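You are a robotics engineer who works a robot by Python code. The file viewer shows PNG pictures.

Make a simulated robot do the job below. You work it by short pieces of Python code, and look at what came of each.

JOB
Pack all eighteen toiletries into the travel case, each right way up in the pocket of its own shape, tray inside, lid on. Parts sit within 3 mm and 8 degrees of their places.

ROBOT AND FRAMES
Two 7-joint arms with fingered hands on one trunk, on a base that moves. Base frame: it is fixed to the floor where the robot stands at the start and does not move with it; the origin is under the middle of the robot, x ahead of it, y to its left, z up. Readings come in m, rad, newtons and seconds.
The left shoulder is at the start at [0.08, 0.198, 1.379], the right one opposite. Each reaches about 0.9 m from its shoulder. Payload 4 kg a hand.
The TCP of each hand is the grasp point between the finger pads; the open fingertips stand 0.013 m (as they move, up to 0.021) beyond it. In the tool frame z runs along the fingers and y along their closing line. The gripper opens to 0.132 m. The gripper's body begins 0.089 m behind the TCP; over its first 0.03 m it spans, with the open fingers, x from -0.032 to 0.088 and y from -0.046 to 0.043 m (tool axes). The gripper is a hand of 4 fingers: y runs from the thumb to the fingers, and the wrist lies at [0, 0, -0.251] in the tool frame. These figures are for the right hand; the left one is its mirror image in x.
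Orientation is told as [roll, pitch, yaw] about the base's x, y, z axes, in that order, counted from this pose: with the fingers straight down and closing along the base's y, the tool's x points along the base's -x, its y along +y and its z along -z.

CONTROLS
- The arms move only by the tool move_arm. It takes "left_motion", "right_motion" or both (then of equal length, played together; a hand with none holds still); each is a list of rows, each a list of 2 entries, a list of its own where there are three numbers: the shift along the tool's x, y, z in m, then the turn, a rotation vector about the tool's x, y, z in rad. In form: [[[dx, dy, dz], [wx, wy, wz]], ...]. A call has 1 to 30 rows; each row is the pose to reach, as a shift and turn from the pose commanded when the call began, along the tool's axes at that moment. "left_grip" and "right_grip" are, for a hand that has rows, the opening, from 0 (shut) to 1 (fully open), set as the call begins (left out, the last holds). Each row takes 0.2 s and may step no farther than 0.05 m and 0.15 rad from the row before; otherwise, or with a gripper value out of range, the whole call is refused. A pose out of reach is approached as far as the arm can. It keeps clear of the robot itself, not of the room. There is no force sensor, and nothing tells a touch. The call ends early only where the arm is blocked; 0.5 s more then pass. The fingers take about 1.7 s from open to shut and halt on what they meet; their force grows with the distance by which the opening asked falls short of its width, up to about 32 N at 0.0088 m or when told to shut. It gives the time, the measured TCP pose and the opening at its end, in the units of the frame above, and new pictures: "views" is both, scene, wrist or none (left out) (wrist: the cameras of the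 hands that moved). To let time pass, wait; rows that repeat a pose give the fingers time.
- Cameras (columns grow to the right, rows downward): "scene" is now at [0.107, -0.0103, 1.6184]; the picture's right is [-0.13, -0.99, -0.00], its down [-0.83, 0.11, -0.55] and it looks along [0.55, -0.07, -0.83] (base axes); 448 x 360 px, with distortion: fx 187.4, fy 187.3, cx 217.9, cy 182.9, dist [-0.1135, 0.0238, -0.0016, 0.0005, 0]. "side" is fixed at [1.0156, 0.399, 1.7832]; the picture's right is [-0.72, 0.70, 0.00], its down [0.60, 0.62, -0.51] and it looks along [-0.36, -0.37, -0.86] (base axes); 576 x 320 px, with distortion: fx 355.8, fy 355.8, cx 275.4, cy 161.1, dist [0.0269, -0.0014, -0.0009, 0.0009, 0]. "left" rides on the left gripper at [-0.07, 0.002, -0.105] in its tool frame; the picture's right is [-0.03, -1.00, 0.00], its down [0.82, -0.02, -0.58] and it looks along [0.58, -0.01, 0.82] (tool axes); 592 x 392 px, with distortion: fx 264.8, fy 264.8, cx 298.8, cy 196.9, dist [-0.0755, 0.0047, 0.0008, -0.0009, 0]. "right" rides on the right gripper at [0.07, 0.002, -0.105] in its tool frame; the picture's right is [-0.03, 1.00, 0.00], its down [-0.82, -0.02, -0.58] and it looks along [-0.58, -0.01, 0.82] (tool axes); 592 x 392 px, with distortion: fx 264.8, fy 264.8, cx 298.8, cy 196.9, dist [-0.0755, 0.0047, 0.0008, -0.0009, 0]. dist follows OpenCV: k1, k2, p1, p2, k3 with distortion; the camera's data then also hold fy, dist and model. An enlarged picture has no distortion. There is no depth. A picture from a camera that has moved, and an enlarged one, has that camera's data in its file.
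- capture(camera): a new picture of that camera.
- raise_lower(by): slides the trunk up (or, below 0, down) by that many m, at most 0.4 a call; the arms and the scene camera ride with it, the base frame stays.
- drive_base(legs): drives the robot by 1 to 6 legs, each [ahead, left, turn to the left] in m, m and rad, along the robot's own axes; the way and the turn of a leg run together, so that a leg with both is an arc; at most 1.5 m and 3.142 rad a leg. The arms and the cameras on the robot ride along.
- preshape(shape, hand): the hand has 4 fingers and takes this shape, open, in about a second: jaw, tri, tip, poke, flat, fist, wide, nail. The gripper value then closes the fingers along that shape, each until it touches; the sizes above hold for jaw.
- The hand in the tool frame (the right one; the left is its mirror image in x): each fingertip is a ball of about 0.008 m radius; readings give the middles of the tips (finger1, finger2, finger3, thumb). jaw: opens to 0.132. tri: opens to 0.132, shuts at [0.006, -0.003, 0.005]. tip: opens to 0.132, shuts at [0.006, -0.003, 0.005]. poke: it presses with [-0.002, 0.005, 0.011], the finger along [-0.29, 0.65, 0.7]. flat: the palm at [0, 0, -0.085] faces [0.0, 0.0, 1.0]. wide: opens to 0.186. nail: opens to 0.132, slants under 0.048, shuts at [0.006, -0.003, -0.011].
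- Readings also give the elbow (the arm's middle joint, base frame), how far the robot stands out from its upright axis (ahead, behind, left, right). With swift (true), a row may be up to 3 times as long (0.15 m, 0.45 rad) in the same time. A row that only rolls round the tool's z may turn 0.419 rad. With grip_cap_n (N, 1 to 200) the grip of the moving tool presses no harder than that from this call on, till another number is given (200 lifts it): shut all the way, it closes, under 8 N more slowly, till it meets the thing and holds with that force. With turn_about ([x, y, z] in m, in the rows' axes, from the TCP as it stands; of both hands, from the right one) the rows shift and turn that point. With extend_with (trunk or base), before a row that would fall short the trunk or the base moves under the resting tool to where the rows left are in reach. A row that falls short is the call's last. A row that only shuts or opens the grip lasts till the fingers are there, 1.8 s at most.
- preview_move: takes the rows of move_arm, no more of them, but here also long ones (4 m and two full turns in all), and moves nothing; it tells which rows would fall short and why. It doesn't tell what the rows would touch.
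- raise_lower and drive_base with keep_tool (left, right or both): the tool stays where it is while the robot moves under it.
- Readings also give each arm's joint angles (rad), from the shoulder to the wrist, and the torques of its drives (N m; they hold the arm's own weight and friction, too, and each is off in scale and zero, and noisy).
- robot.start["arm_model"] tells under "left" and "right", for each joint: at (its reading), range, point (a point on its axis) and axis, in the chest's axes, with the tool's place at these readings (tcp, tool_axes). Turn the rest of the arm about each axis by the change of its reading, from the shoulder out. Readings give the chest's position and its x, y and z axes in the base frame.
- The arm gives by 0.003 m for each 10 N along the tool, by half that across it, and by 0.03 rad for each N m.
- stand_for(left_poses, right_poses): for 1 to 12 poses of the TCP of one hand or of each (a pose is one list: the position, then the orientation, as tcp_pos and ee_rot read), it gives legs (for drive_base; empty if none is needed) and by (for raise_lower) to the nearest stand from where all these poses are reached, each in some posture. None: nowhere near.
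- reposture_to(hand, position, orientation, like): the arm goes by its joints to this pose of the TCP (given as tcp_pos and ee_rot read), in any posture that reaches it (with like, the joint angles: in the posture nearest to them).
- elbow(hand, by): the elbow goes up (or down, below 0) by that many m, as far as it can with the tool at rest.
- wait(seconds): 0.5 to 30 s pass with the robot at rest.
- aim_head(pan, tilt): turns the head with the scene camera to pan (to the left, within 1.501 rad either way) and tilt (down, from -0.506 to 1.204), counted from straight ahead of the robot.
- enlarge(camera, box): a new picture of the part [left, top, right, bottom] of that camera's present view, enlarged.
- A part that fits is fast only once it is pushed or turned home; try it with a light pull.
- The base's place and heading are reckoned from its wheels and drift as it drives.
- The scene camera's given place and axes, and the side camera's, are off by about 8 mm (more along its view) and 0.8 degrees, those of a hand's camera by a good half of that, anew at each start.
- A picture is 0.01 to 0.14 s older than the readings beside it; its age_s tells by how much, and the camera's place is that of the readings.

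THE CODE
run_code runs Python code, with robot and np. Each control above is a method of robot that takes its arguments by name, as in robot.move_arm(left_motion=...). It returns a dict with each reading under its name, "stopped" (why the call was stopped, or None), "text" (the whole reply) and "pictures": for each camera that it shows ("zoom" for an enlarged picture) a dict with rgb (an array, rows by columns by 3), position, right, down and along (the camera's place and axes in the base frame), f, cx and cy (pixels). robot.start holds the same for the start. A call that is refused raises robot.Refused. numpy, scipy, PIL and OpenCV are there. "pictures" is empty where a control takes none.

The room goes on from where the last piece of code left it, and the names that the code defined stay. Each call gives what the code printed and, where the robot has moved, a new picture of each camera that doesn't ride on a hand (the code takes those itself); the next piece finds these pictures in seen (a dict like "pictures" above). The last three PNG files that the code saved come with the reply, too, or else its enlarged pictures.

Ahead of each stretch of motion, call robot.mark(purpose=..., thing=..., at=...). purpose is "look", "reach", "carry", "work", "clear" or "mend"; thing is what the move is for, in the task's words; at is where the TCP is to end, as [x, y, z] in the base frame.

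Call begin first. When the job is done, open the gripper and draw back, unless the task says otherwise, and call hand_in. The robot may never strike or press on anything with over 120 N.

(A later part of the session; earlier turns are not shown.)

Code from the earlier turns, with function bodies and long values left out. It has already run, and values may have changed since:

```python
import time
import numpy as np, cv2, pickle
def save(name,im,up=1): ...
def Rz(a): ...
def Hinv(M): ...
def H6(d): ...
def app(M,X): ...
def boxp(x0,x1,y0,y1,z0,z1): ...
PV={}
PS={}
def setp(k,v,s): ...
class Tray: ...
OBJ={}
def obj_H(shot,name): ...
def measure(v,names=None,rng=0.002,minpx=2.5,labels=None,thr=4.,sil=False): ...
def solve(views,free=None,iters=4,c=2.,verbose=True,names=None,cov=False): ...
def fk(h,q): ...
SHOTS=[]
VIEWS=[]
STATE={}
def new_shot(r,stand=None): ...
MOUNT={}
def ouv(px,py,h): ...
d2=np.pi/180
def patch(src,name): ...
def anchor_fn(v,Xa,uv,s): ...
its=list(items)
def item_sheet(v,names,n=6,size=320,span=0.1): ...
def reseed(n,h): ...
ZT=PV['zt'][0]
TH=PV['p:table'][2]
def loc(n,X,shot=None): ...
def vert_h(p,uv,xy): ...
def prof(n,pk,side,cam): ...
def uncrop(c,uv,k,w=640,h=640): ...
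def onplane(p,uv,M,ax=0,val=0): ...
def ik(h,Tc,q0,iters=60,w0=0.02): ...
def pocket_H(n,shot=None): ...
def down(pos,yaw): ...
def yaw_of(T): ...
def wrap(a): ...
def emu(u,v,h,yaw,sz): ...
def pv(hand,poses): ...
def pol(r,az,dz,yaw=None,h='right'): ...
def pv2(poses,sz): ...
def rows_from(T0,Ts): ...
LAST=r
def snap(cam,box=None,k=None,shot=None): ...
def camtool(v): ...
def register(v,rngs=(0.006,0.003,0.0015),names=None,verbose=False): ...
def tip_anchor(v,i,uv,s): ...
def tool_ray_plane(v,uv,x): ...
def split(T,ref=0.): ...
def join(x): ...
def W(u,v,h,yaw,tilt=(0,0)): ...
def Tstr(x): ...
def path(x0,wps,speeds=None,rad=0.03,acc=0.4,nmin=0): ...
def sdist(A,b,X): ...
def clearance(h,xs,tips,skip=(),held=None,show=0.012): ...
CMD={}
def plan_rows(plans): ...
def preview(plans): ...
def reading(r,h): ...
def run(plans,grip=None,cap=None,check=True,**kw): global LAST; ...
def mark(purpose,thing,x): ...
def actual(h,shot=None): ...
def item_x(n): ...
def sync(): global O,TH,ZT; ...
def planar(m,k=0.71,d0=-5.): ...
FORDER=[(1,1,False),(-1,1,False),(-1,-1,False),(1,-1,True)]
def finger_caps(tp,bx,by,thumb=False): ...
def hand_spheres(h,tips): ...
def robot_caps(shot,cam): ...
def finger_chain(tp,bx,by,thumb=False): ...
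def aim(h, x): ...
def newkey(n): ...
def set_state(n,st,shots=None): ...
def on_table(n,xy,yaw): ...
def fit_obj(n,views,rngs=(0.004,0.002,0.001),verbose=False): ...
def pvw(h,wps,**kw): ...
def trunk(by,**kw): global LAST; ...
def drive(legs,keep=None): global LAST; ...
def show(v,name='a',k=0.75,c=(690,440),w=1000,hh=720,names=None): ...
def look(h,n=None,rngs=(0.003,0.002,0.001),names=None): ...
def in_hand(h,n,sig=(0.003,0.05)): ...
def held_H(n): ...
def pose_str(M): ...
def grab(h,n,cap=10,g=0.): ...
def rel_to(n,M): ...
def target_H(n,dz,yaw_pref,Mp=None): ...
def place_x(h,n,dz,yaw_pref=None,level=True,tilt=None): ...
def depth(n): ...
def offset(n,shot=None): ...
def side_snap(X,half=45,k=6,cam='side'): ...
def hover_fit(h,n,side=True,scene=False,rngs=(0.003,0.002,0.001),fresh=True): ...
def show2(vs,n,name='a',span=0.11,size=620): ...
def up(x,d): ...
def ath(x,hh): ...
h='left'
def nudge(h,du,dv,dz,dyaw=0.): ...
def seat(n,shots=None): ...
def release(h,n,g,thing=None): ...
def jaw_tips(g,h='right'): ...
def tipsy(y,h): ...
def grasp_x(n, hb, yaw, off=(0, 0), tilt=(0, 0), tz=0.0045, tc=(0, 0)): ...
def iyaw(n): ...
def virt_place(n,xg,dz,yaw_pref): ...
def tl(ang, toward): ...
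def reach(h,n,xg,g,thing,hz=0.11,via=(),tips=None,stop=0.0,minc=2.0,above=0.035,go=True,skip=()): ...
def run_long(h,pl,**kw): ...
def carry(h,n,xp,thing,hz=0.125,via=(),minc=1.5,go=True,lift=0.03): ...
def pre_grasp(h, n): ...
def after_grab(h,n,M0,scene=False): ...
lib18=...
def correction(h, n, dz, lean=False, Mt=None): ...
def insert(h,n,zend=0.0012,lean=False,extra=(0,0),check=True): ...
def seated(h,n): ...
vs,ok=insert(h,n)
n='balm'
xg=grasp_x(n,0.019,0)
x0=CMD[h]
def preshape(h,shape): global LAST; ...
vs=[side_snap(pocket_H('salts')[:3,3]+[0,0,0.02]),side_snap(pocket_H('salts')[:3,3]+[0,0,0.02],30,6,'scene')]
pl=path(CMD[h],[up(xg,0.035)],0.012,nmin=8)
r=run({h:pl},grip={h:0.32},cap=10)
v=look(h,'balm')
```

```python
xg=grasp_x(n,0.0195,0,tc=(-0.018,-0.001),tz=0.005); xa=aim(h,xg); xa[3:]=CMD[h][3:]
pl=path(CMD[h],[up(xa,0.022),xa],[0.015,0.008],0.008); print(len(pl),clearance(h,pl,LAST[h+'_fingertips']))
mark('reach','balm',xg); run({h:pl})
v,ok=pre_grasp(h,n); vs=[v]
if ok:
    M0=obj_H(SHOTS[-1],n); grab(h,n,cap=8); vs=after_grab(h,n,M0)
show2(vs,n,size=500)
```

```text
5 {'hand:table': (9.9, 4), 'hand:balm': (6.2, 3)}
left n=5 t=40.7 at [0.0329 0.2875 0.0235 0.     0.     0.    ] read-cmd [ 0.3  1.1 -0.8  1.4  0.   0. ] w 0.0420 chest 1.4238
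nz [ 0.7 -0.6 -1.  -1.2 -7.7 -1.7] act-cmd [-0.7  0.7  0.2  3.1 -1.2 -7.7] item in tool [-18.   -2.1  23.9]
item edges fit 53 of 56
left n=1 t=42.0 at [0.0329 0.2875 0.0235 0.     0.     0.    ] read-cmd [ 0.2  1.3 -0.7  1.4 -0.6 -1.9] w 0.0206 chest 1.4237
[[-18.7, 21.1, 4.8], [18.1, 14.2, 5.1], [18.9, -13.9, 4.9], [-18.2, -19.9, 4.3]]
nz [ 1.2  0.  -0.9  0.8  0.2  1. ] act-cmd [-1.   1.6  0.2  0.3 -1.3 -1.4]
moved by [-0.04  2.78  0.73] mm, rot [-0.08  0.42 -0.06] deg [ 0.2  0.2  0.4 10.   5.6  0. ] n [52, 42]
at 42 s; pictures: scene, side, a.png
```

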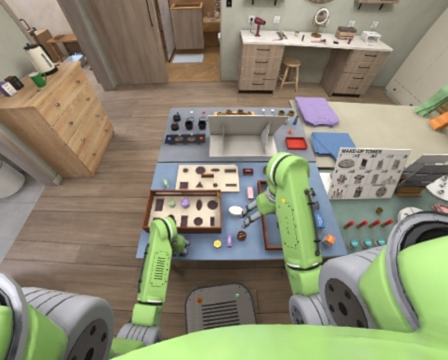

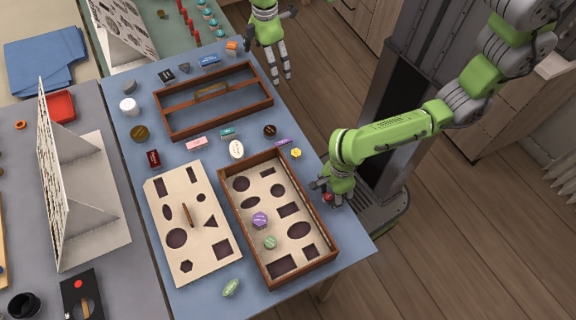

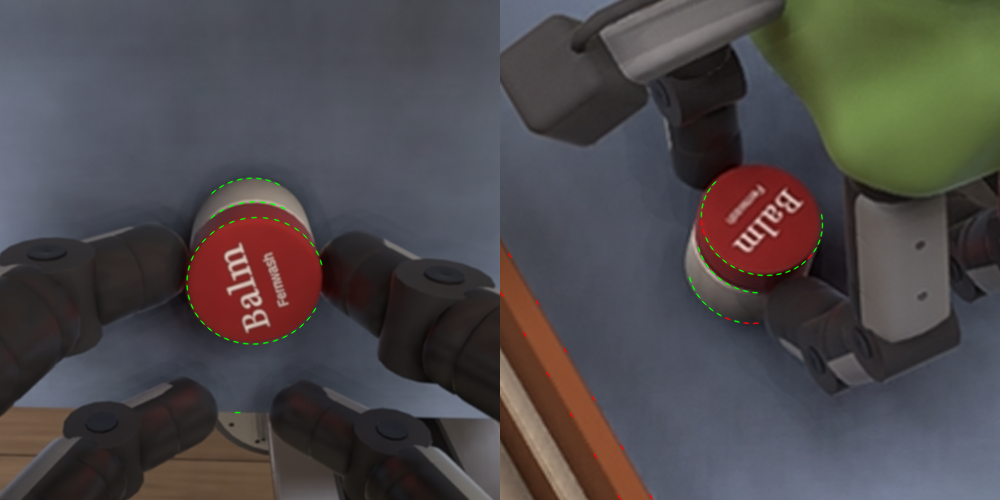

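```python
xp=place_x(h,n,0.0085+0.003,TH+0*d2); fw=Rz(LAST['robot x, y, heading'][2]+0.005)@[0.13,0,0]
xq=ath(xp,0.125); xq[:3]-=fw
x0=CMD[h]; pl=path(x0,[ath(x0,0.125),xq],[0.03,0.045],0.03); print(Tstr(xp),len(pl),clearance(h,pl,LAST[h+'_fingertips'],held=n))
mark('carry','balm',up(xp,-0.01)); run({h:pl})
drive([[0.13,0,0]])
print(clearance(h,[CMD[h],up(CMD[h],-0.075)],LAST[h+'_fingertips'],held=n,show=0.03))
trunk(-0.075)
v=snap(h); print((register(v,(0.005,0.003,0.0015))*1000).round(1)); vc=snap('scene',[150,150,330,290],4); print((register(vc,(0.005,0.003,0.0015))*1000).round(1))
v2=snap('right'); print((register(v2,(0.005,0.003,0.0015))*1000).round(1))
solve(VIEWS,iters=3); sync(); print((PV['stand2']*1000).round(1),ZT)
vs=hover_fit(h,n); print(pose_str(held_H(n))); show2(vs,n,size=450)
```

```text
[ 0.3614  0.1273  0.0386 -0.     -0.06   -0.51  ] 11 {'held:table': (9.8, 0)}
left n=11 t=44.7 at [ 0.2325  0.1105  0.125  -0.     -0.06   -0.51  ] read-cmd [-0.9  0.3  0.7  1.4 -1.1 -1. ] w 0.0145 chest 1.4225
left [ 0.3596  0.1263  0.1251  0.02   -0.27   -0.45  ]
right [ 0.21   -0.0306  0.2633  7.18    0.15    0.15  ]
None [0.3562, 0.083, -0.191] [0.3585, 0.082, 1.4243]
{'hand:case1': (19.3, 1), 'hand:case2': (19.3, 1), 'hand:case5': (20.4, 1), 'hand:tray1': (25.0, 1), 'held:table': (27.6, 1), 'held:tray1': (15.8, 1)}
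left read-cmd [-1.2  0.5 -0.5 -0.  -3.9 -0. ]
right read-cmd [-1.5  0.6  2.6  0.   0.2  1. ]
trunk -0.07469999999999999 None [0.3554, 0.0822, 1.3496]
[-0.4 -0.4 -1.  -2.9 -2.1  1.3]
[-0.1 -1.2  0.3 -0.7  0.3 -0.7]
[-0.9 -1.1  0.5 -0.7 -0.  -3.8]
solve n=18839 params=514 med 0.096 mm p90 0.327 step 0.00061
[-1.5  1.2 -1.4] 0.8199534114704263
solve n=436 params=12 med 0.084 mm p90 0.218 step 0.00006
off u -2.41 v -1.35 z 23.86 mm yaw 0.00 lean u -0.59 v -0.53 deg | sd [ 0.19  0.28  0.43 11.82  6.45  0.  ] n [48, 0] act-cmd [-1.2  0.7  0.2 -1.5 -2.7 -1.2]
[-18.7    0.05  22.95] mm, rot [ 13.77 179.46  -0.88] deg
at 48 s; pictures: scene, side, a.png
```

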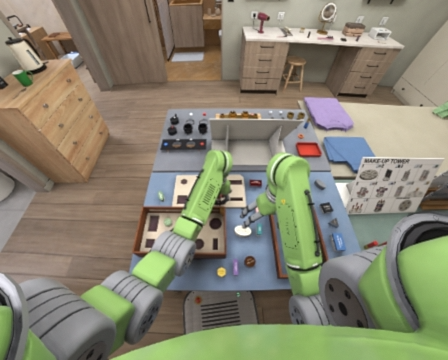

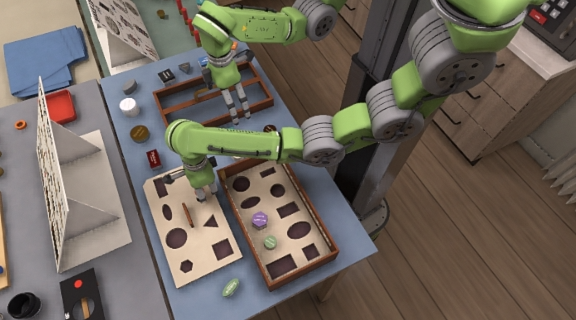

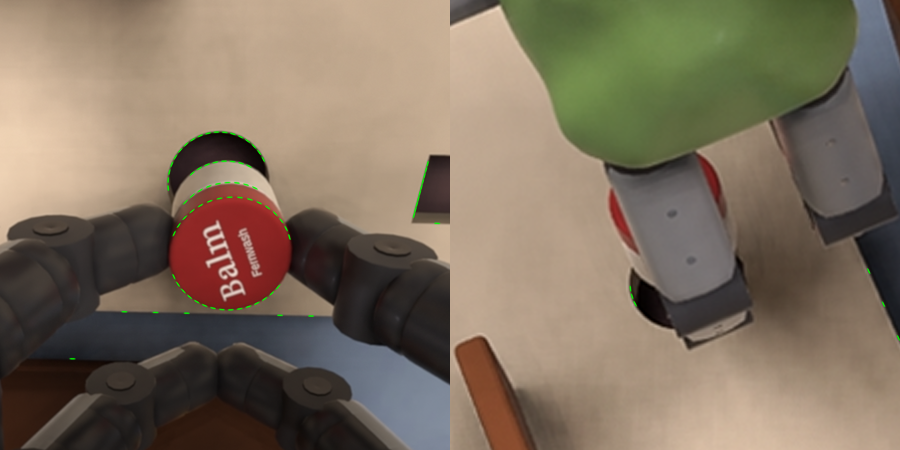

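```python
run({h:path(CMD[h],[correction(h,n,0.0085+0.003)],0.007)})
vs=hover_fit(h,n,side=False)
vs,ok=insert(h,n)
if ok: release(h,n,0.30,'balm'); vs=seated(h,n)
show2(vs,n,size=420)
```

```text
left n=3 t=49.4 at [ 0.3626  0.127   0.0382 -0.03   -0.06   -0.51  ] read-cmd [-0.2  1.9  0.6 -0.  -3.6  0.9] w 0.0145 chest 1.3496
solve n=159 params=12 med 0.062 mm p90 0.190 step 0.00001
off u 0.12 v 0.41 z 10.51 mm yaw 0.00 lean u -0.74 v -0.88 deg | sd [ 0.19  0.28  0.43 11.81  6.45  0.  ] n [48] act-cmd [-1.   1.  -0.7 -1.3 -2.5  0.2]
insert {'hand:tray1': (3.8, 3)}
left n=4 t=50.8 at [ 0.3624  0.1266  0.0289 -0.03   -0.06   -0.51  ] read-cmd [-0.9 -0.6 -0.8 -0.  -3.6  0.9] w 0.0145 chest 1.3495
solve n=130 params=12 med 0.062 mm p90 0.170 step 0.00003
off u -0.28 v -0.31 z 0.18 mm yaw 0.00 lean u -0.29 v -1.49 deg | sd [ 0.42  0.39  0.5  15.86 12.76  0.  ] n [40] act-cmd [-1.1  0.3 -1.4 -1.5 -1.9 -0.8]
slip [-0.34  0.4  -0.26] mm, rot [0.63 0.4  0.  ] deg
left n=1 t=53.0 at [ 0.3624  0.1266  0.0289 -0.03   -0.06   -0.51  ] read-cmd [-1.   1.3 -1.1 -0.  -3.9 -0. ] w 0.0408 chest 1.3496
[[-18.4, 27.4, 5.2], [18.5, 28.1, 5.1], [18.3, -28.3, 5.2], [-17.5, -28.3, 5.3]]
nz [-0.2 -0.1  0.1  1.1 -0.4  0.8] act-cmd [-0.8  1.2 -1.2 -0.8 -5.1 -0. ]
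SEATED? balm off u -0.47 v -0.23 z -0.32 mm yaw 0.00 lean u 1.04 v -0.13 deg [48, 0]
at 53 s; pictures: scene, side, a.png
```

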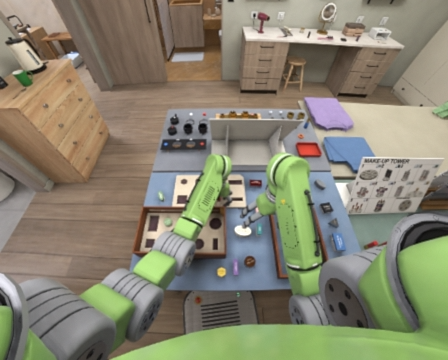

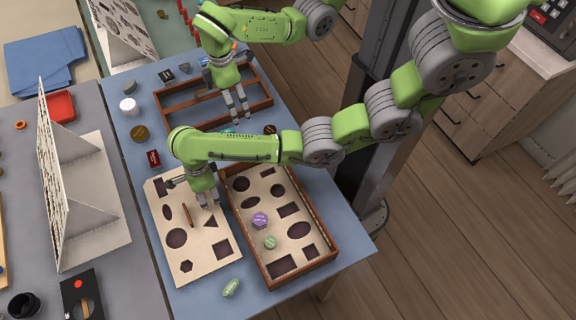

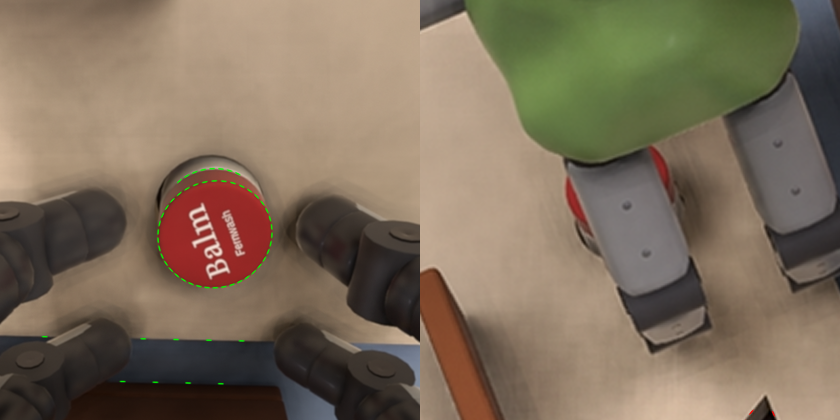

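```python
def pick(h,n,xg,g,thing,cap=8,**kw):
    global M0
    reach(h,n,xg,g,thing,**kw)
    v,ok=pre_grasp(h,n); vs=[v]
    e=(actual(h)-xg)[:3]; print('grasp error',(e*1000).round(1))
    if ok and np.abs(e).max()<0.0025:
        M0=obj_H(SHOTS[-1],n); grab(h,n,cap=cap); vs=after_grab(h,n,M0)
    else: ok=False
    return vs,ok
def rebias(h,f=0.7):
    e=actual(h)-CMD[h]; CMD[h]=CMD[h]+f*e
rebias(h)
n='pills'; xg=grasp_x(n,0.018,iyaw(n),tc=(-0.018,0.0003),tz=0.005)
vs,ok=pick(h,n,xg,0.335,'pills',via=[],hz=0.105)
show2(vs,n,size=420)
```

```text
rows 15 {'hand:pills': (6.7, 13), 'hand:pins': (3.7, 14)}
left n=15 t=56.4 at [ 0.0449  0.1153  0.023  -0.09    0.      0.    ] read-cmd [ 0.5  0.4  1.  -0.9  2.5  1.3] w 0.0444 chest 1.3492
[[-19.0, 30.3, 4.7], [18.4, 30.4, 5.1], [18.0, -29.6, 5.1], [-17.7, -29.6, 5.9]]
nz [ 0.8  0.2  1.3 11.5  2.5 -1.9] act-cmd [-0.2  0.8 -0.3  0.9 -7.6  7.2] item in tool [-18.5  -0.2  22.7]
item edges fit 55 of 56
grasp error [0.  0.8 0.3]
left n=1 t=58.4 at [ 0.0449  0.1153  0.023  -0.09    0.      0.    ] read-cmd [ 0.3  0.2  0.7 -0.9  2.5  1.3] w 0.0188 chest 1.3492
[[-18.2, 22.3, 4.6], [17.9, 8.8, 5.4], [17.3, -6.2, 6.4], [-18.4, -22.5, 4.8]]
nz [ 1.3  0.4  1.  11.6 -6.  -8.5] act-cmd [ -0.8   0.9  -0.2   7.6 -10.3  -0.8]
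moved by [ 0.05 -0.35  0.31] mm, rot [-0.59  0.04  1.09] deg [ 0.2  0.2  0.3  8.   7.5 11.7] n [47, 31]
at 58 s; pictures: scene, side, a.png
```

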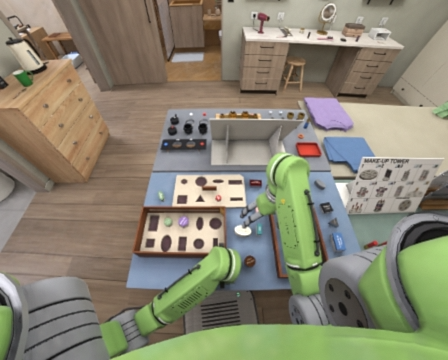

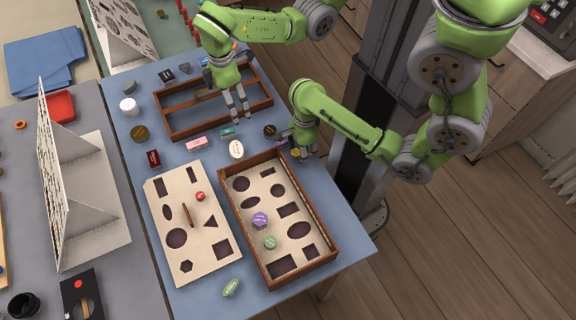

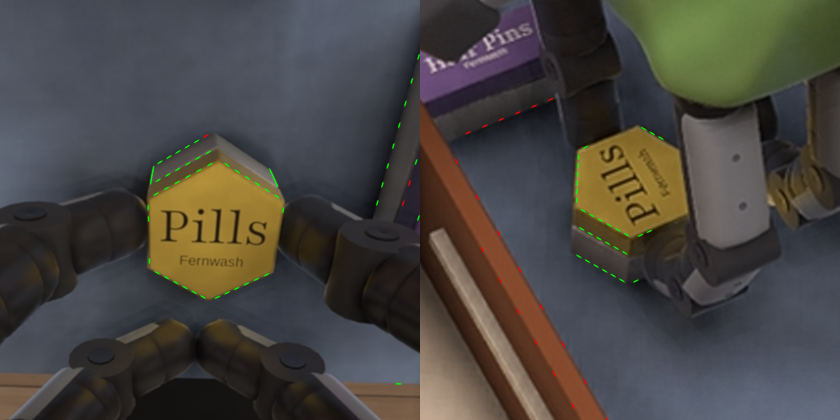

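```python
_reg=register
def register(v,rngs=(0.004,0.002,0.0012),names=None,verbose=False,tight=True):
    nz=_reg(v,rngs,names,verbose)
    if tight:
        k=v['nz'] if v['cam']=='scene' else v['shot']['nz'][v['cam']]; s=PS[k].copy(); PS[k][:]=s*1.5
        solve([v],free=lambda q:q==k,verbose=False,iters=2,names=[m for m in v['obs'] if v['shot']['state'][m][0]!='hand']); PS[k][:]=s
    return nz
register(vs[0]); fit_obj(n,vs,(0.0012,0.0008)); print(pose_str(rel_to(n,M0)))
def place1(h,n,thing,yaw=None,hov=0.003,tilt=None,**kw):
    xp=place_x(h,n,depth(n)+hov,None if yaw is None else TH+yaw*d2,tilt=tilt); print(Tstr(xp))
    carry(h,n,xp,thing,**kw); vs=hover_fit(h,n); print(pose_str(held_H(n))); return vs
vs=place1(h,n,'pills',0,hz=0.115); show2(vs,n,size=420)
```

```text
[ 0.3  -0.12  0.91] mm, rot [-0.31  0.28  0.88] deg
[ 0.4624  0.2977  0.0383 -0.58    0.14   -0.28  ]
rows 18 {'held:tray1': (4.3, 17)}
left n=18 t=63.0 at [ 0.4624  0.2977  0.0383 -0.58    0.14   -0.28  ] read-cmd [ 0.4  0.6  0.   1.7 -2.5  1.7] w 0.0178 chest 1.3503
solve n=227 params=12 med 0.064 mm p90 0.159 step 0.00039
off u 0.34 v 0.66 z 12.03 mm yaw -0.35 lean u -0.17 v -0.44 deg | sd [ 0.2   0.16  0.41  9.31  7.55 11.95] n [45, 0] act-cmd [ 0.3  0.7 -0.   0.2 -2.6  1.8]
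[-19.26  -0.72  22.19] mm, rot [  -0.75 -179.99    0.61] deg
at 63 s; pictures: scene, side, a.png
```

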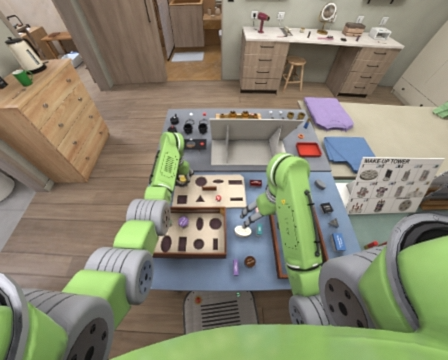

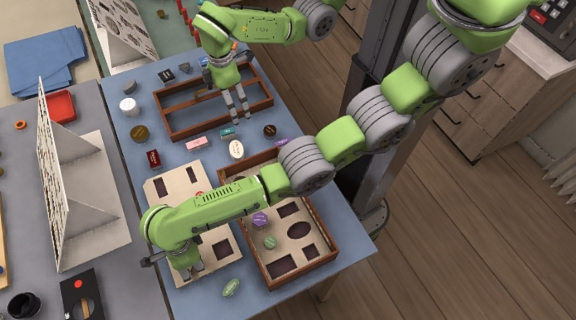

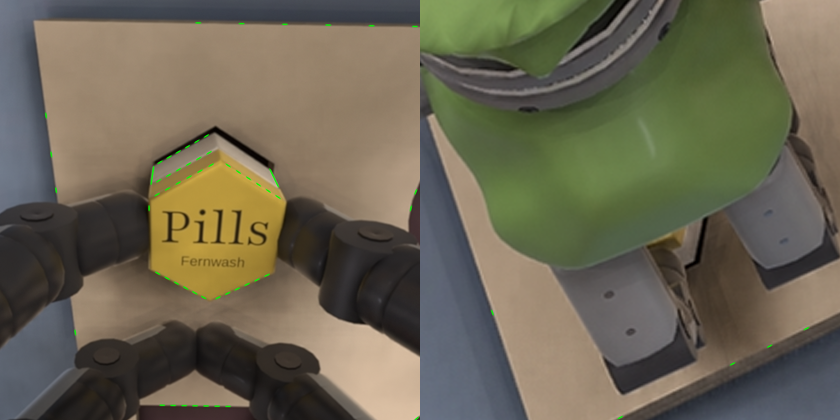

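```python
vs,ok=insert(h,n,zend=0.0018)
if ok: release(h,n,0.335,'pills'); vs=seated(h,n)
show2(vs[:1],n,size=360)
m='lenses'
for t in[0,5]:
    xg=grasp_x(m,0.0165,iyaw(m),tilt=tl(t,iyaw(m)-90)); xp=virt_place(m,xg,0.003,90)
    print(t,Tstr(xp),'pick',clearance(h,[xg],tipsy(0.027,h),[m],show=0.008),'place',clearance(h,[xp,up(xp,0.03)],tipsy(0.022,h),[m],show=0.008))
```

```text
insert {'hand:tray1': (3.0, 3)}
left n=4 t=64.1 at [ 0.462   0.297   0.0281 -0.23    0.14   -0.28  ] read-cmd [ 0.5  0.1  0.1 -4.4 -2.1  2.6] w 0.0178 chest 1.3504
solve n=109 params=12 med 0.062 mm p90 0.186 step 0.00110
off u 0.45 v -0.44 z 2.24 mm yaw -0.22 lean u -0.25 v -1.17 deg | sd [ 0.37  0.23  0.48 11.67 12.04 13.4 ] n [37] act-cmd [ 0.6  0.   0.4 -5.7 -2.4  3. ]
slip [0.02 0.26 0.08] mm, rot [ 0.75 -0.16  0.12] deg
left n=1 t=65.6 at [ 0.462   0.297   0.0281 -0.23    0.14   -0.28  ] read-cmd [ 0.7  0.1  0.4 -4.4 -2.5  1.7] w 0.0461 chest 1.3504
[[-18.2, 29.8, 5.1], [18.4, 30.3, 4.6], [18.1, -29.9, 5.5], [-17.7, -31.8, 5.5]]
nz [ 0.1  0.5 -0.1  3.8 -1.7 -1.6] act-cmd [ 0.7  0.6  0.5 -2.8 -6.6  1.3]
SEATED? pills off u 0.31 v 0.05 z 0.12 mm yaw -0.04 lean u -0.56 v -1.11 deg [46, 0]
0 [ 0.4822  0.1278  0.0282 90.25    0.      0.    ] pick {'hand:table': (8.0, 0)} place {'hand:tray0': (-5.5, 0), 'hand:tray1': (3.5, 0)}
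5 [ 0.4826  0.1278  0.0282 90.25    1.54    4.76  ] pick {'hand:table': (5.6, 0)} place {'hand:tray0': (-1.6, 0), 'hand:tray1': (1.6, 0)}
at 66 s; pictures: scene, side, a.png
```

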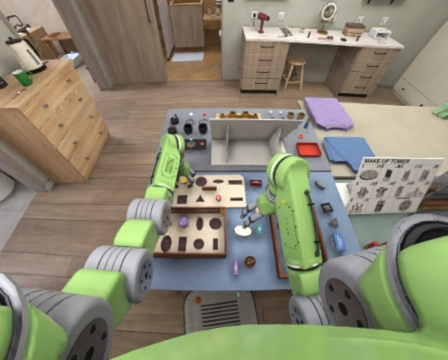

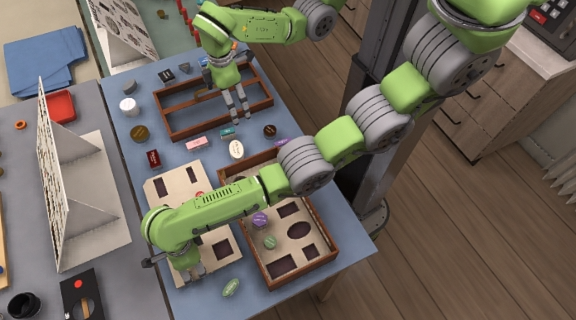

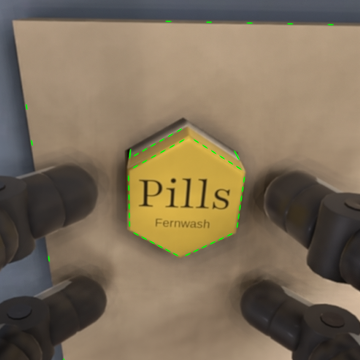

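```python
Tray.selfsolids=lambda s:[boxp(-0.0037,0.0037,-0.0345,0.0345,0.012,0.041)]
for t,tc,yp,yy in[(0,0,90,0.021),(3,0,90,0.021),(0,-0.018,90,0.023),(0,0,270,0.021)]:
    dy=yp-90
    xg=grasp_x(m,0.0165,iyaw(m)+dy,tilt=tl(t,iyaw(m)-90),tc=(tc,0)); xp=virt_place(m,xg,0.003,yp)
    print(t,Tstr(xp),'place',clearance(h,[xp,up(xp,0.03)],tipsy(yy,h),[m],show=0.012))
save('a',np.zeros((8,8,3)))
```

```text
0 [ 0.4822  0.1278  0.0282 90.25    0.      0.    ] place {'hand:tray0': (0.6, 0), 'hand:tray1': (3.5, 0)}
3 [ 0.4824  0.1278  0.0282 90.25    0.92    2.85  ] place {'hand:tray0': (2.2, 0), 'hand:tray1': (2.4, 0)}
0 [ 0.4823  0.1098  0.0282 90.25    0.      0.    ] place {'hand:tray0': (2.4, 0), 'hand:tray1': (3.5, 0)}
0 [  0.4822   0.1278   0.0282 270.25     0.       0.    ] place {'hand:tray0': (0.6, 0), 'hand:tray1': (3.5, 0)}
at 66 s; pictures: a.png
```

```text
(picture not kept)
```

```python
rebias(h)
n='lenses'; xg=grasp_x(n,0.0165,iyaw(n),tilt=tl(2,iyaw(n)-90))
vs,ok=pick(h,n,xg,0.29,'lens case',cap=10,hz=0.075)
show2(vs,n,size=420)
```

```text
rows 10 {'hand:table': (7.1, 9), 'hand:pills': (3.9, 0)}
left n=10 t=67.9 at [ 0.3972  0.3983  0.021  25.08    1.99    0.24  ] read-cmd [-0.4 -0.2  2.1  1.8  2.1  0.3] w 0.0383 chest 1.3489
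[[-17.9, 26.9, 5.0], [17.9, 27.5, 4.9], [17.8, -28.5, 4.6], [-18.5, -27.2, 4.8]]
nz [ 0.3  1.1  1.3 -0.4 -0.5 -1.3] act-cmd [-0.8  0.9  0.9  3.1  2.5 -0.1] item in tool [-0.7 -1.6 21.8]
item edges fit 48 of 50
grasp error [-0.8  0.9  0.9]
left n=1 t=69.4 at [ 0.3972  0.3983  0.021  25.08    1.99    0.24  ] read-cmd [-0.6 -0.3  2.1  1.8  2.1  0.3] w 0.0144 chest 1.3488
[[-18.2, 14.2, 3.8], [17.5, 14.5, 4.1], [18.1, -13.9, 5.0], [-18.0, -12.8, 5.3]]
nz [-0.2  0.9  1.1 -0.8  0.3 -0.6] act-cmd [-0.5  0.7  1.1  2.5  2.8  0.7]
moved by [0.14 1.68 1.19] mm, rot [0.28 0.59 2.3 ] deg [ 0.3  0.3  0.5 12.5  8.3  7. ] n [34, 0]
at 69 s; pictures: scene, side, a.png
```

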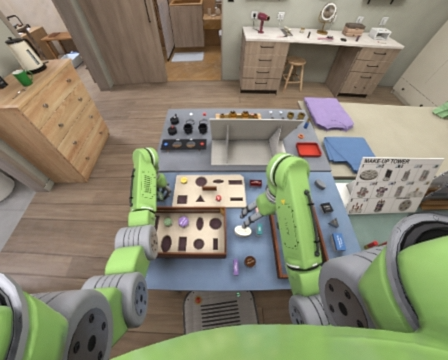

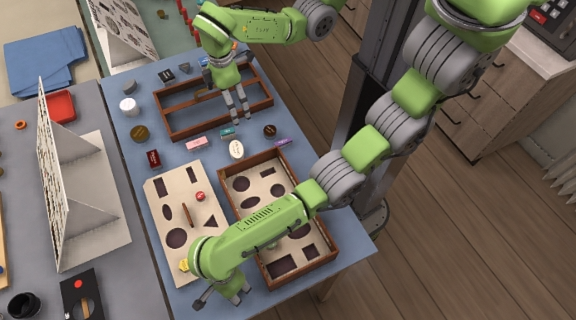

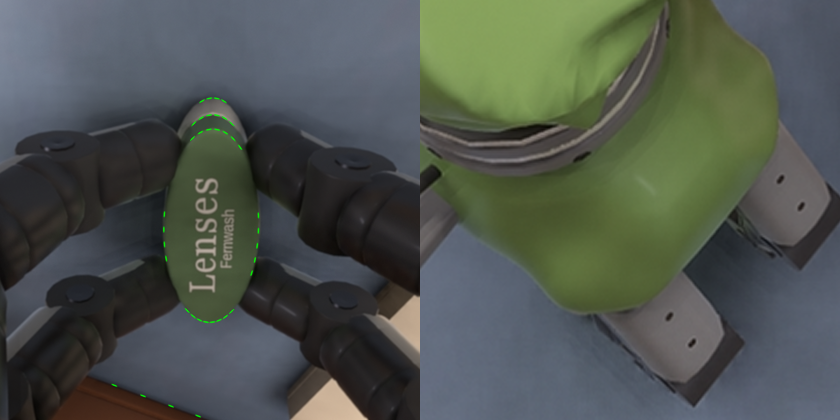

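```python
xp=place_x(h,n,0.0085+0.003,TH+90*d2); print(Tstr(xp))
x0=CMD[h]; xq=ath(xp,0.14); pl=path(x0,[ath(x0,0.09),xq],[0.03,0.045],0.04)
print(len(pl),clearance(h,pl,LAST[h+'_fingertips'],held=n),clearance('right',[up(CMD['right'],-0.09)],LAST['right_fingertips'],show=0.05))
mark('carry','lens case',up(xp,-0.01)); run({h:pl})
trunk(-0.088)
rebias(h); pl=path(CMD[h],[xp],0.012); print(clearance(h,pl,LAST[h+'_fingertips'],held=n))
run({h:pl}); vs=hover_fit(h,n); print(pose_str(held_H(n))); show2(vs,n,size=420)
```

```text
[ 0.4832  0.1271  0.0366 88.11    1.19    1.58  ]
12 {'held:table': (8.9, 0)} {'hand:case2': (47.8, 0), 'hand:lid1': (48.4, 0)}
left n=12 t=72.9 at [ 0.4832  0.1271  0.14   88.11    1.19    1.58  ] read-cmd [ 0.7  0.2 -2.  -1.   3.3 -5.5] w 0.0145 chest 1.3502
left read-cmd [ 1.4  0.6 -1.9 -1.   3.3 -5.5]
right read-cmd [-0.9  0.6  1.8  0.   2.2  0.6]
trunk -0.08689999999999998 None [0.3568, 0.0825, 1.2633]
{'hand:tray0': (10.8, 1), 'hand:tray1': (11.9, 1), 'held:tray1': (4.3, 1)}
left n=2 t=75.4 at [ 0.4832  0.1271  0.0366 88.11    1.19    1.58  ] read-cmd [-0.7  0.2 -0.   7.   4.2  0.7] w 0.0139 chest 1.2633
solve n=323 params=12 med 0.101 mm p90 0.431 step 0.00010
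off u -0.05 v -0.39 z 10.51 mm yaw 0.25 lean u -0.04 v -0.60 deg | sd [ 0.29  0.24  0.43 11.79  7.54  6.72] n [33, 18] act-cmd [-0.1 -0.8 -1.1  6.2  2.9 -0.9]
[-0.9   0.52 20.88] mm, rot [  -3.21 -179.76   -3.01] deg
at 75 s; pictures: scene, side, a.png
```

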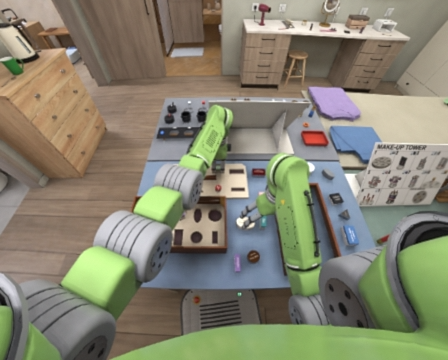

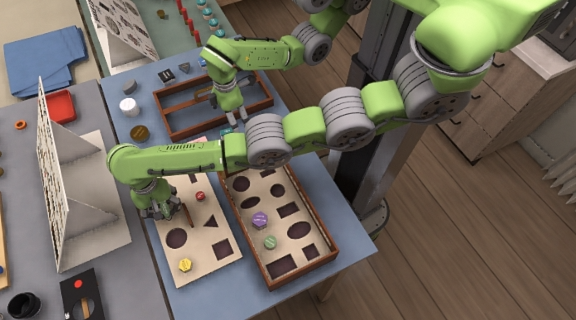

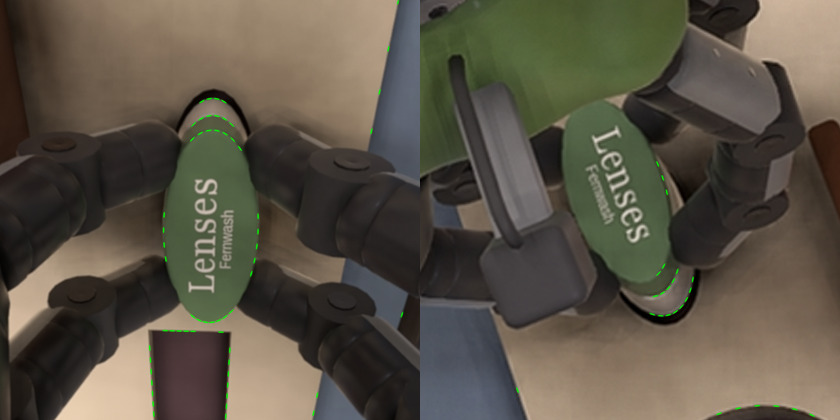

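```python
vs,ok=insert(h,n,zend=0.003)
if ok: release(h,n,0.195,'lens case'); vs=seated(h,n)
show2(vs,n,size=420)
```

```text
insert {'hand:tray1': (3.9, 2)}
left n=3 t=76.5 at [ 0.4833  0.1274  0.0291 87.85    1.19    1.58  ] read-cmd [-1.6  0.2 -0.8  3.5  4.7 -1.8] w 0.0139 chest 1.2633
solve n=147 params=12 med 0.102 mm p90 0.324 step 0.00011
off u 0.38 v 0.30 z 3.68 mm yaw -0.25 lean u 0.01 v -0.91 deg | sd [ 0.5   0.35  0.63 17.24 11.86  7.16] n [30] act-cmd [ 0.2 -0.9 -0.8  2.   3.5 -1.1]
slip [ 0.28 -0.06  0.36] mm, rot [ 0.05 -0.29  0.  ] deg
left n=1 t=77.6 at [ 0.4833  0.1274  0.0291 87.85    1.19    1.58  ] read-cmd [-1.6  0.2 -0.6  3.5  3.7 -1.4] w 0.0233 chest 1.2633
[[-18.3, 20.5, 5.4], [18.4, 19.7, 5.2], [17.5, -19.4, 4.9], [-18.8, -19.8, 5.2]]
nz [ 0.3 -1.8  0.3 -0.1  0.4  1.5] act-cmd [-0.  -0.7 -1.   1.9  3.3 -1.2]
SEATED? lenses off u -0.11 v 0.40 z 0.68 mm yaw -0.44 lean u 0.22 v -0.24 deg [45, 18]
at 78 s; pictures: scene, side, a.png
```

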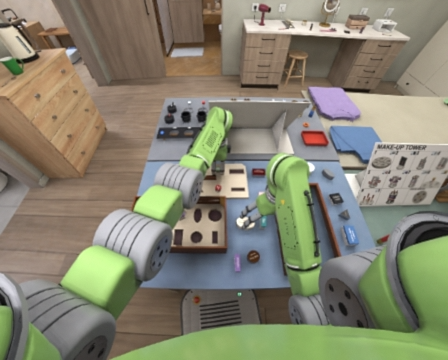

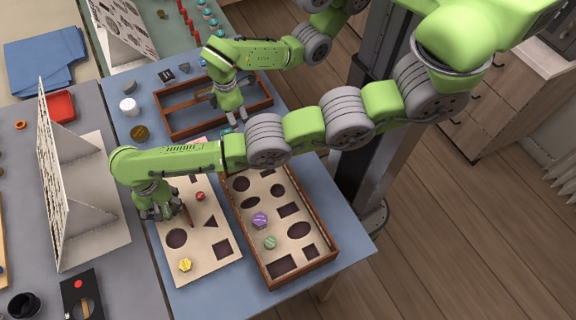

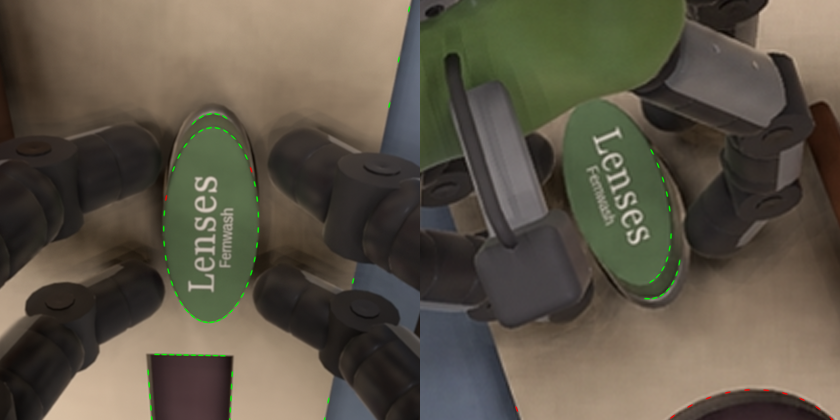

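```python
def bsolve(nlast=30,iters=2):
    vv=VIEWS[:7]+[w for w in VIEWS[7:] if w['cam']!='side' or w in VIEWS[-6:]]
    sd=solve(vv,iters=iters,cov=True); sync(); return sd
VIEWS_ok=True
t0=time.time(); solve(VIEWS,iters=2); sync(); print(time.time()-t0,ZT,(PV['m:left']*1000).round(1),(PV['m:right']*1000).round(1))
rebias('right',1.0); CMD['right'][4:]=0
xl=CMD['left']; park=W(0.13,0.66,0.11,90)
wl=[ath(xl,0.105),W(0.40,0.36,0.115,90),W(0.29,0.57,0.11,90),park]
n='powder';h='right'; xg=grasp_x(n,0.0172,0)
wr=[ath(xg,0.10),up(xg,0.035),xg]
pr=path(CMD[h],wr,[0.045,0.03,0.012],[0.03,0.004]); pl=path(xl,wl,[0.025,0.045,0.045,0.045],[0.02,0.08,0.08]); N=max(len(pr),len(pl))
pr=path(CMD[h],wr,[0.045,0.03,0.012],[0.03,0.004],nmin=N); pl=path(xl,wl,[0.025,0.045,0.045,0.045],[0.02,0.08,0.08],nmin=N)
print(N,clearance('left',pl,LAST['left_fingertips'],['lenses'],show=0.01),clearance(h,pr,jaw_tips(0.5)),clearance(h,pr[:6],jaw_tips(1)))
mark('reach','powder',xg)
r=run({'left':pl,'right':pr},grip={'right':0.56},cap=10); print((np.array(r['right_fingertips'])*1000).round(1).tolist())
v,ok=pre_grasp(h,n); print('err',((actual(h)-xg)*1000).round(1)); show(v,k=0.5)
```

```text
solve n=21196 params=664 med 0.093 mm p90 0.322 step 0.00168
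1.693922996520996 0.8202054830310267 [-3.6  2.7  3.  -1.8 -6.8 -7. ] [-2.4 -2.8 -6.6  4.9 -1.5 -7.4]
20 {'hand:tray0': (7.9, 0)} {'hand:table': (8.7, 19), 'hand:powder': (7.9, 18)} {}
left n=20 t=82.7 at [ 0.13  0.66  0.11 90.    0.    0.  ] read-cmd [-2.7 -1.9  1.3  4.4  1.6  1.6] w 0.0259 chest 1.2579
right n=20 t=82.7 at [ 0.4799 -0.1718  0.0217  0.      0.      0.    ] read-cmd [ 0.8  1.3 -0.8  4.2 -1.6 -1.6] w 0.0741 chest 1.2579
[[18.3, 45.5, 5.3], [-17.7, 44.8, 5.6], [-17.8, -45.1, 4.5], [18.5, -45.0, 5.1]]
nz [ 0.3  0.5  0.2 -0.3  0.5  1. ] act-cmd [ 0.7  1.9 -1.   3.2 -1.1 -1.2] item in tool [ 0.1 -2.  20.7]
item edges fit 52 of 58
err [ 0.7  1.9 -1.   3.3 -1.2 -1.6]
at 83 s; pictures: scene, side, a.png
```

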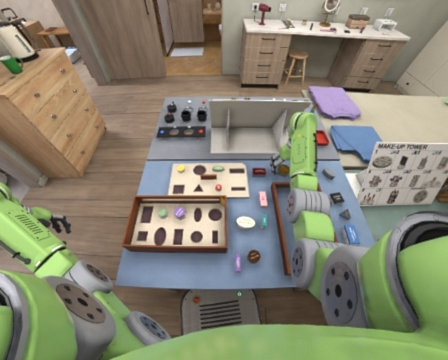

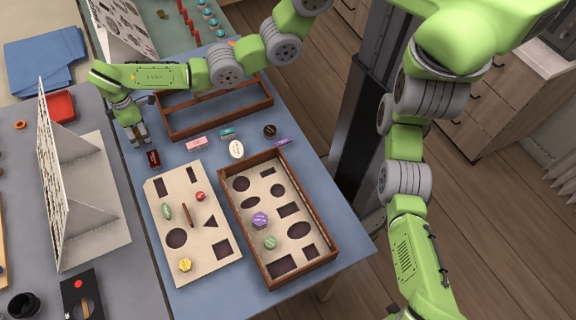

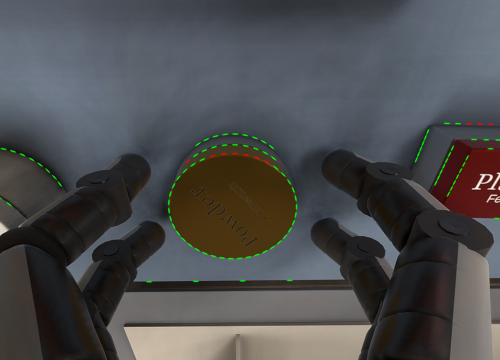

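```python
def repose(n):
    st=STATE[n]; k=newkey(n); setp(k,PV[st[1]],[0.003,0.003,0.02]); set_state(n,('table',k)); return st[1],k
def survey(names=None,keep=False):
    vs=[snap('side',[135,135,345,300],5),snap('scene',[110,160,275,275],4.5)]; register(vs[1])
    out=[]
    for o in['case','tray']:
        if STATE[o][0]!='table': continue
        k0,k=repose(o)
        for rng in(0.003,0.001):
            measure(vs[0],[o],rng=rng); solve([vs[0]],free=lambda q:q==k,names=[o],verbose=False,iters=2)
        d=PV[k]-PV[k0]; print(o,'moved',(d[:2]*1000).round(2),round(d[2]/d2,2))
        if np.abs(d[:2]).max()<0.0003 and abs(d[2])<0.002: set_state(o,('table',k0))
    register(vs[1],(0.002,0.001))
    for m in its:
        if STATE[m][0]=='on' and (names is None or m in names): fit_obj(m,vs,(0.0015,0.001)); print(m,offset(m),[len(w['obs'].get(m,{'idx':[]})['idx']) for w in vs])
    for w in vs: measure(w,rng=0.001)
    return vs
vsv=survey()
M0=obj_H(SHOTS[-1],n); grab(h,n,cap=10); vs=after_grab(h,n,M0); solve(VIEWS,iters=1); show2(vs,n,size=420)
```

```text
case moved [-0.   -0.04] 0.01
tray moved [ 0.05 -0.09] 0.01
lenses off u 0.10 v -0.41 z 0.09 mm yaw -0.57 lean u -0.23 v 0.27 deg [50, 58]
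eyecream off u -0.08 v 0.51 z 0.13 mm yaw 0.00 lean u -0.36 v -0.20 deg [50, 54]
balm off u -0.14 v -0.42 z 0.16 mm yaw 0.00 lean u 0.30 v -0.60 deg [54, 54]
salts off u -0.40 v 0.22 z 0.17 mm yaw -0.32 lean u -0.22 v -0.57 deg [51, 54]
pills off u 0.30 v -0.07 z 0.17 mm yaw -0.37 lean u -0.10 v -1.27 deg [50, 52]
right n=1 t=84.4 at [ 0.4799 -0.1718  0.0217  0.      0.      0.    ] read-cmd [ 0.7  1.3 -1.1  4.2 -1.   0.3] w 0.0423 chest 1.2578
[[18.0, 29.0, 4.7], [-17.7, 30.6, 5.3], [-18.7, -29.1, 5.1], [19.4, -28.9, 4.9]]
nz [ 0.3 -0.   0.3 -0.8 -0.6  2. ] act-cmd [ 0.4  1.4 -1.4  2.2 -0.4 -0.5]
moved by [ 0.71  1.68 -0.37] mm, rot [ 0.58  0.46 -0.11] deg [0.2 0.2 0.3 8.5 6.4 0. ] n [47, 8]
solve n=24216 params=688 med 0.095 mm p90 0.325 step 0.00804
at 84 s; pictures: scene, side, a.png
```

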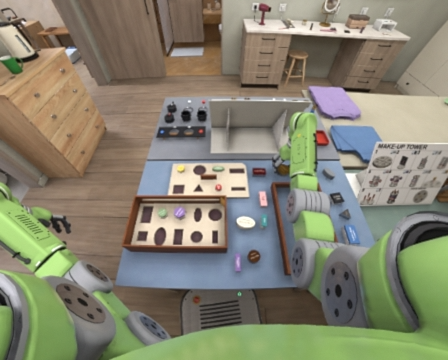

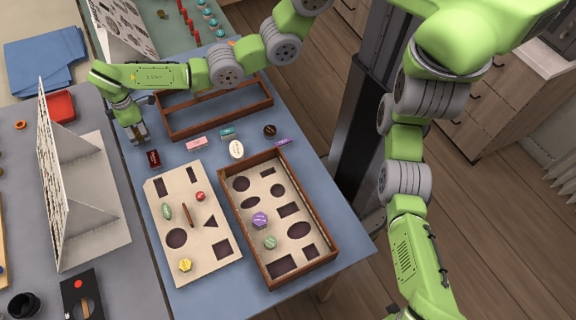

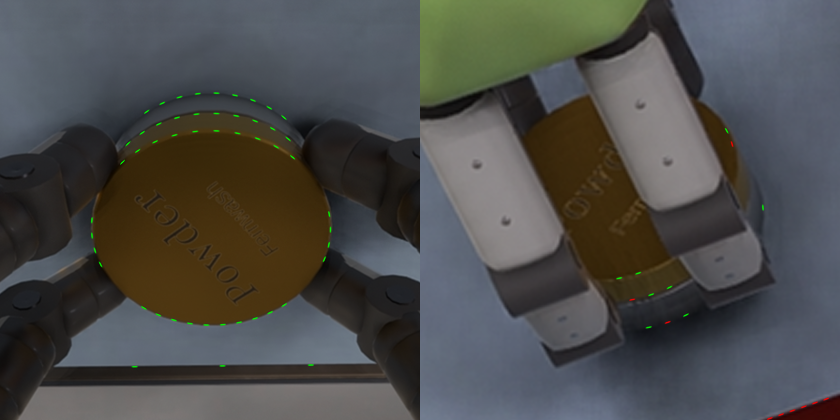

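```python
rebias(h); vs=place1(h,n,'powder',0,hz=0.072); show2(vs,n,size=420)
```

```text
[ 0.4804  0.212   0.0362  0.     -0.71   -0.39  ]
rows 13 {'held:tray1': (4.3, 12)}
right n=13 t=87.5 at [ 0.4804  0.212   0.0362  0.     -0.71   -0.39  ] read-cmd [-0.2  1.6 -0.1 -1.8  2.2  5. ] w 0.0416 chest 1.2587
solve n=306 params=12 med 0.084 mm p90 0.268 step 0.00014
off u -0.01 v 2.02 z 12.70 mm yaw 0.00 lean u -0.37 v -0.59 deg | sd [0.23 0.18 0.29 9.57 6.27 0.  ] n [44, 6] act-cmd [ 0.4  2.2  1.2 -0.   0.   4.4]
[-0.86  0.16 20.68] mm, rot [  1.6  179.96  -1.9 ] deg
at 88 s; pictures: scene, side, a.png
```

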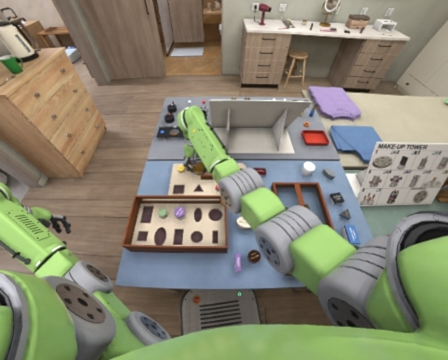

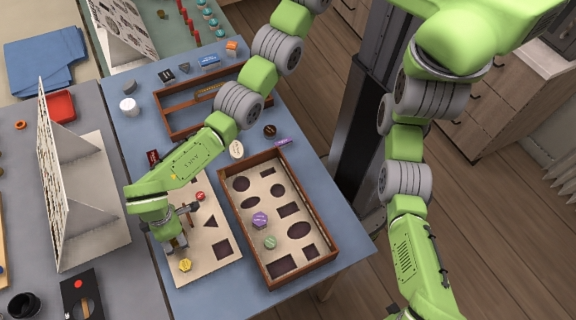

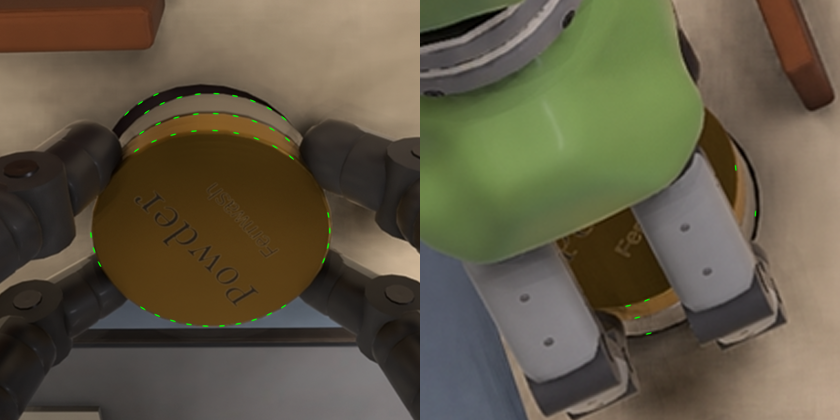

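```python
def lat(n):
    Mt=target_H(n,0,actual(STATE[n][3])[3]); D=Hinv(Mt)@obj_H(SHOTS[-1],n); a=PV['s:'+n][0]/2
    return np.hypot(D[0,3],D[1,3])+(0 if OBJ[n].kind=='circ' else abs(np.arctan2(D[1,0],D[0,0]))*a)
def place2(h,n,thing,g,zend=0.0018,lean=False,tol=0.001,side=False):
    for i in range(2):
        if lat(n)<=tol: break
        run({h:[correction(h,n,depth(n)+0.0027-0.0005*i,lean)]}); vs=hover_fit(h,n,side=side)
    if lat(n)>tol*1.3: print('NOT CENTRED'); return vs,False
    vs,ok=insert(h,n,zend=zend)
    if ok: release(h,n,g,thing); vs=seated(h,n)
    else: print('NOT DOWN')
    return vs,ok
vs,ok=place2(h,n,'powder',0.45,zend=0.003); show2(vs,n,size=360)
```

```text
right n=1 t=89.0 at [ 0.4804  0.2099  0.0347  0.     -0.71   -0.39  ] read-cmd [-1.4  1.3  1.6 -0.8  1.6  3. ] w 0.0416 chest 1.2587
solve n=147 params=12 med 0.104 mm p90 0.307 step 0.00034
off u -0.69 v -1.38 z 11.04 mm yaw 0.00 lean u -0.52 v -0.91 deg | sd [ 0.26  0.19  0.33 10.94  6.59  0.  ] n [44] act-cmd [-1.   1.   1.3  1.4  0.5  2.2]
right n=1 t=89.7 at [ 0.4811  0.2113  0.0344  0.     -0.71   -0.39  ] read-cmd [-0.4  1.2  0.1 -1.8  1.6  3.1] w 0.0419 chest 1.2587
solve n=141 params=12 med 0.092 mm p90 0.296 step 0.00022
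off u 0.75 v 0.10 z 10.81 mm yaw 0.00 lean u -0.67 v -0.93 deg | sd [ 0.25  0.19  0.33 10.9   6.54  0.  ] n [44] act-cmd [-0.2  0.9  1.2  0.4 -0.2  2.7]
insert {'hand:tray1': (1.5, 2)}
right n=3 t=90.8 at [ 0.4804  0.2112  0.0266  0.     -0.71   -0.39  ] read-cmd [-0.3  0.8  0.2 -1.8  1.6  3.1] w 0.0419 chest 1.2586
solve n=131 params=12 med 0.078 mm p90 0.307 step 0.00021
off u -0.05 v -0.20 z 2.77 mm yaw 0.00 lean u -0.88 v -0.72 deg | sd [ 0.4   0.2   0.44 11.08  8.74  0.  ] n [35] act-cmd [-0.7  0.8  1.3  0.4  0.3  3.4]
slip [ 0.37 -0.04 -0.38] mm, rot [-0.23 -0.24  0.  ] deg
right n=1 t=92.1 at [ 0.4804  0.2112  0.0266  0.     -0.71   -0.39  ] read-cmd [-0.1  0.9  0.3 -1.8  1.6  3.1] w 0.0592 chest 1.2587
[[17.6, 37.3, 4.7], [-18.6, 38.3, 5.1], [-18.8, -36.9, 4.6], [19.2, -36.6, 5.3]]
nz [ 0.2 -0.  -1.2  1.1 -0.6 -1.9] act-cmd [-0.3  1.   1.5  0.   0.4  2.8]
SEATED? powder off u -0.10 v -0.05 z -0.22 mm yaw 0.00 lean u -0.22 v -0.40 deg [50, 3]
at 92 s; pictures: scene, side, a.png
```

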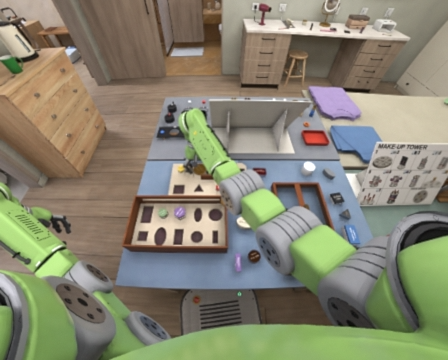

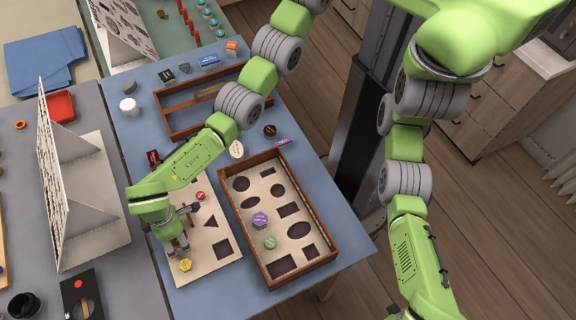

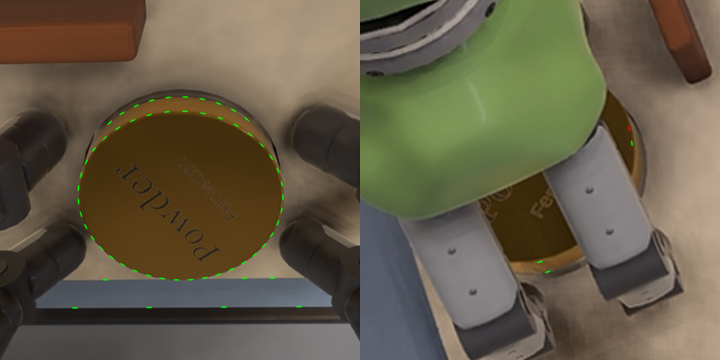

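```python
def fing_overlay(v,k=0.55):
    p=v['p']; im=p['rgb'].copy(); h_=v['cam']; sx=1 if h_=='right' else -1; Mi=Hinv(MOUNT[h_]@H6(PV['m:'+h_]))
    def pj(X): q=app(Mi,X); return q[...,:2]/q[...,2:]*p['f']+[p['cx'],p['cy']]
    for tp,(bx,by,th) in zip(v['shot']['r'][h_+'_fingertips'],FORDER):
        if bx<0: continue
        c=finger_chain(np.array(tp),bx*sx,by,th); t=np.linspace(0,2*np.pi,40)
        for j,rr,dx in[(2,0.009,0.009),(1,0.010,0.009 if not th else 0),(3,0.008,0)]:
            P_=c[j]+np.stack([0*t+dx*sx,rr*np.cos(t),rr*np.sin(t)],1); cv2.polylines(im,[(pj(P_)*16).astype(np.int32)],True,(0,255,0),1,cv2.LINE_AA,4)
    return cv2.resize(np.clip(im[280:640,100:1300].astype(float)*1.6,0,255).astype(np.uint8),None,fx=k*1.6,fy=k*1.6,interpolation=cv2.INTER_AREA)
rv_=[w for w in VIEWS if w['cam']=='right'][-8:]
sel=[rv_[0],rv_[1],rv_[-1]]; print([w['shot']['r']['right_fingertips'][0] for w in sel],[w['shot']['r']['right_fingertips'][3] for w in sel])
save('a',np.vstack([fing_overlay(w) for w in sel]))
```

```text
[[0.0182, 0.074, 0.0053], [0.0183, 0.0455, 0.0053], [0.0176, 0.0373, 0.0047]] [[0.0177, -0.0742, 0.0051], [0.0185, -0.045, 0.0051], [0.0192, -0.0366, 0.0053]]
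at 92 s; pictures: a.png
```

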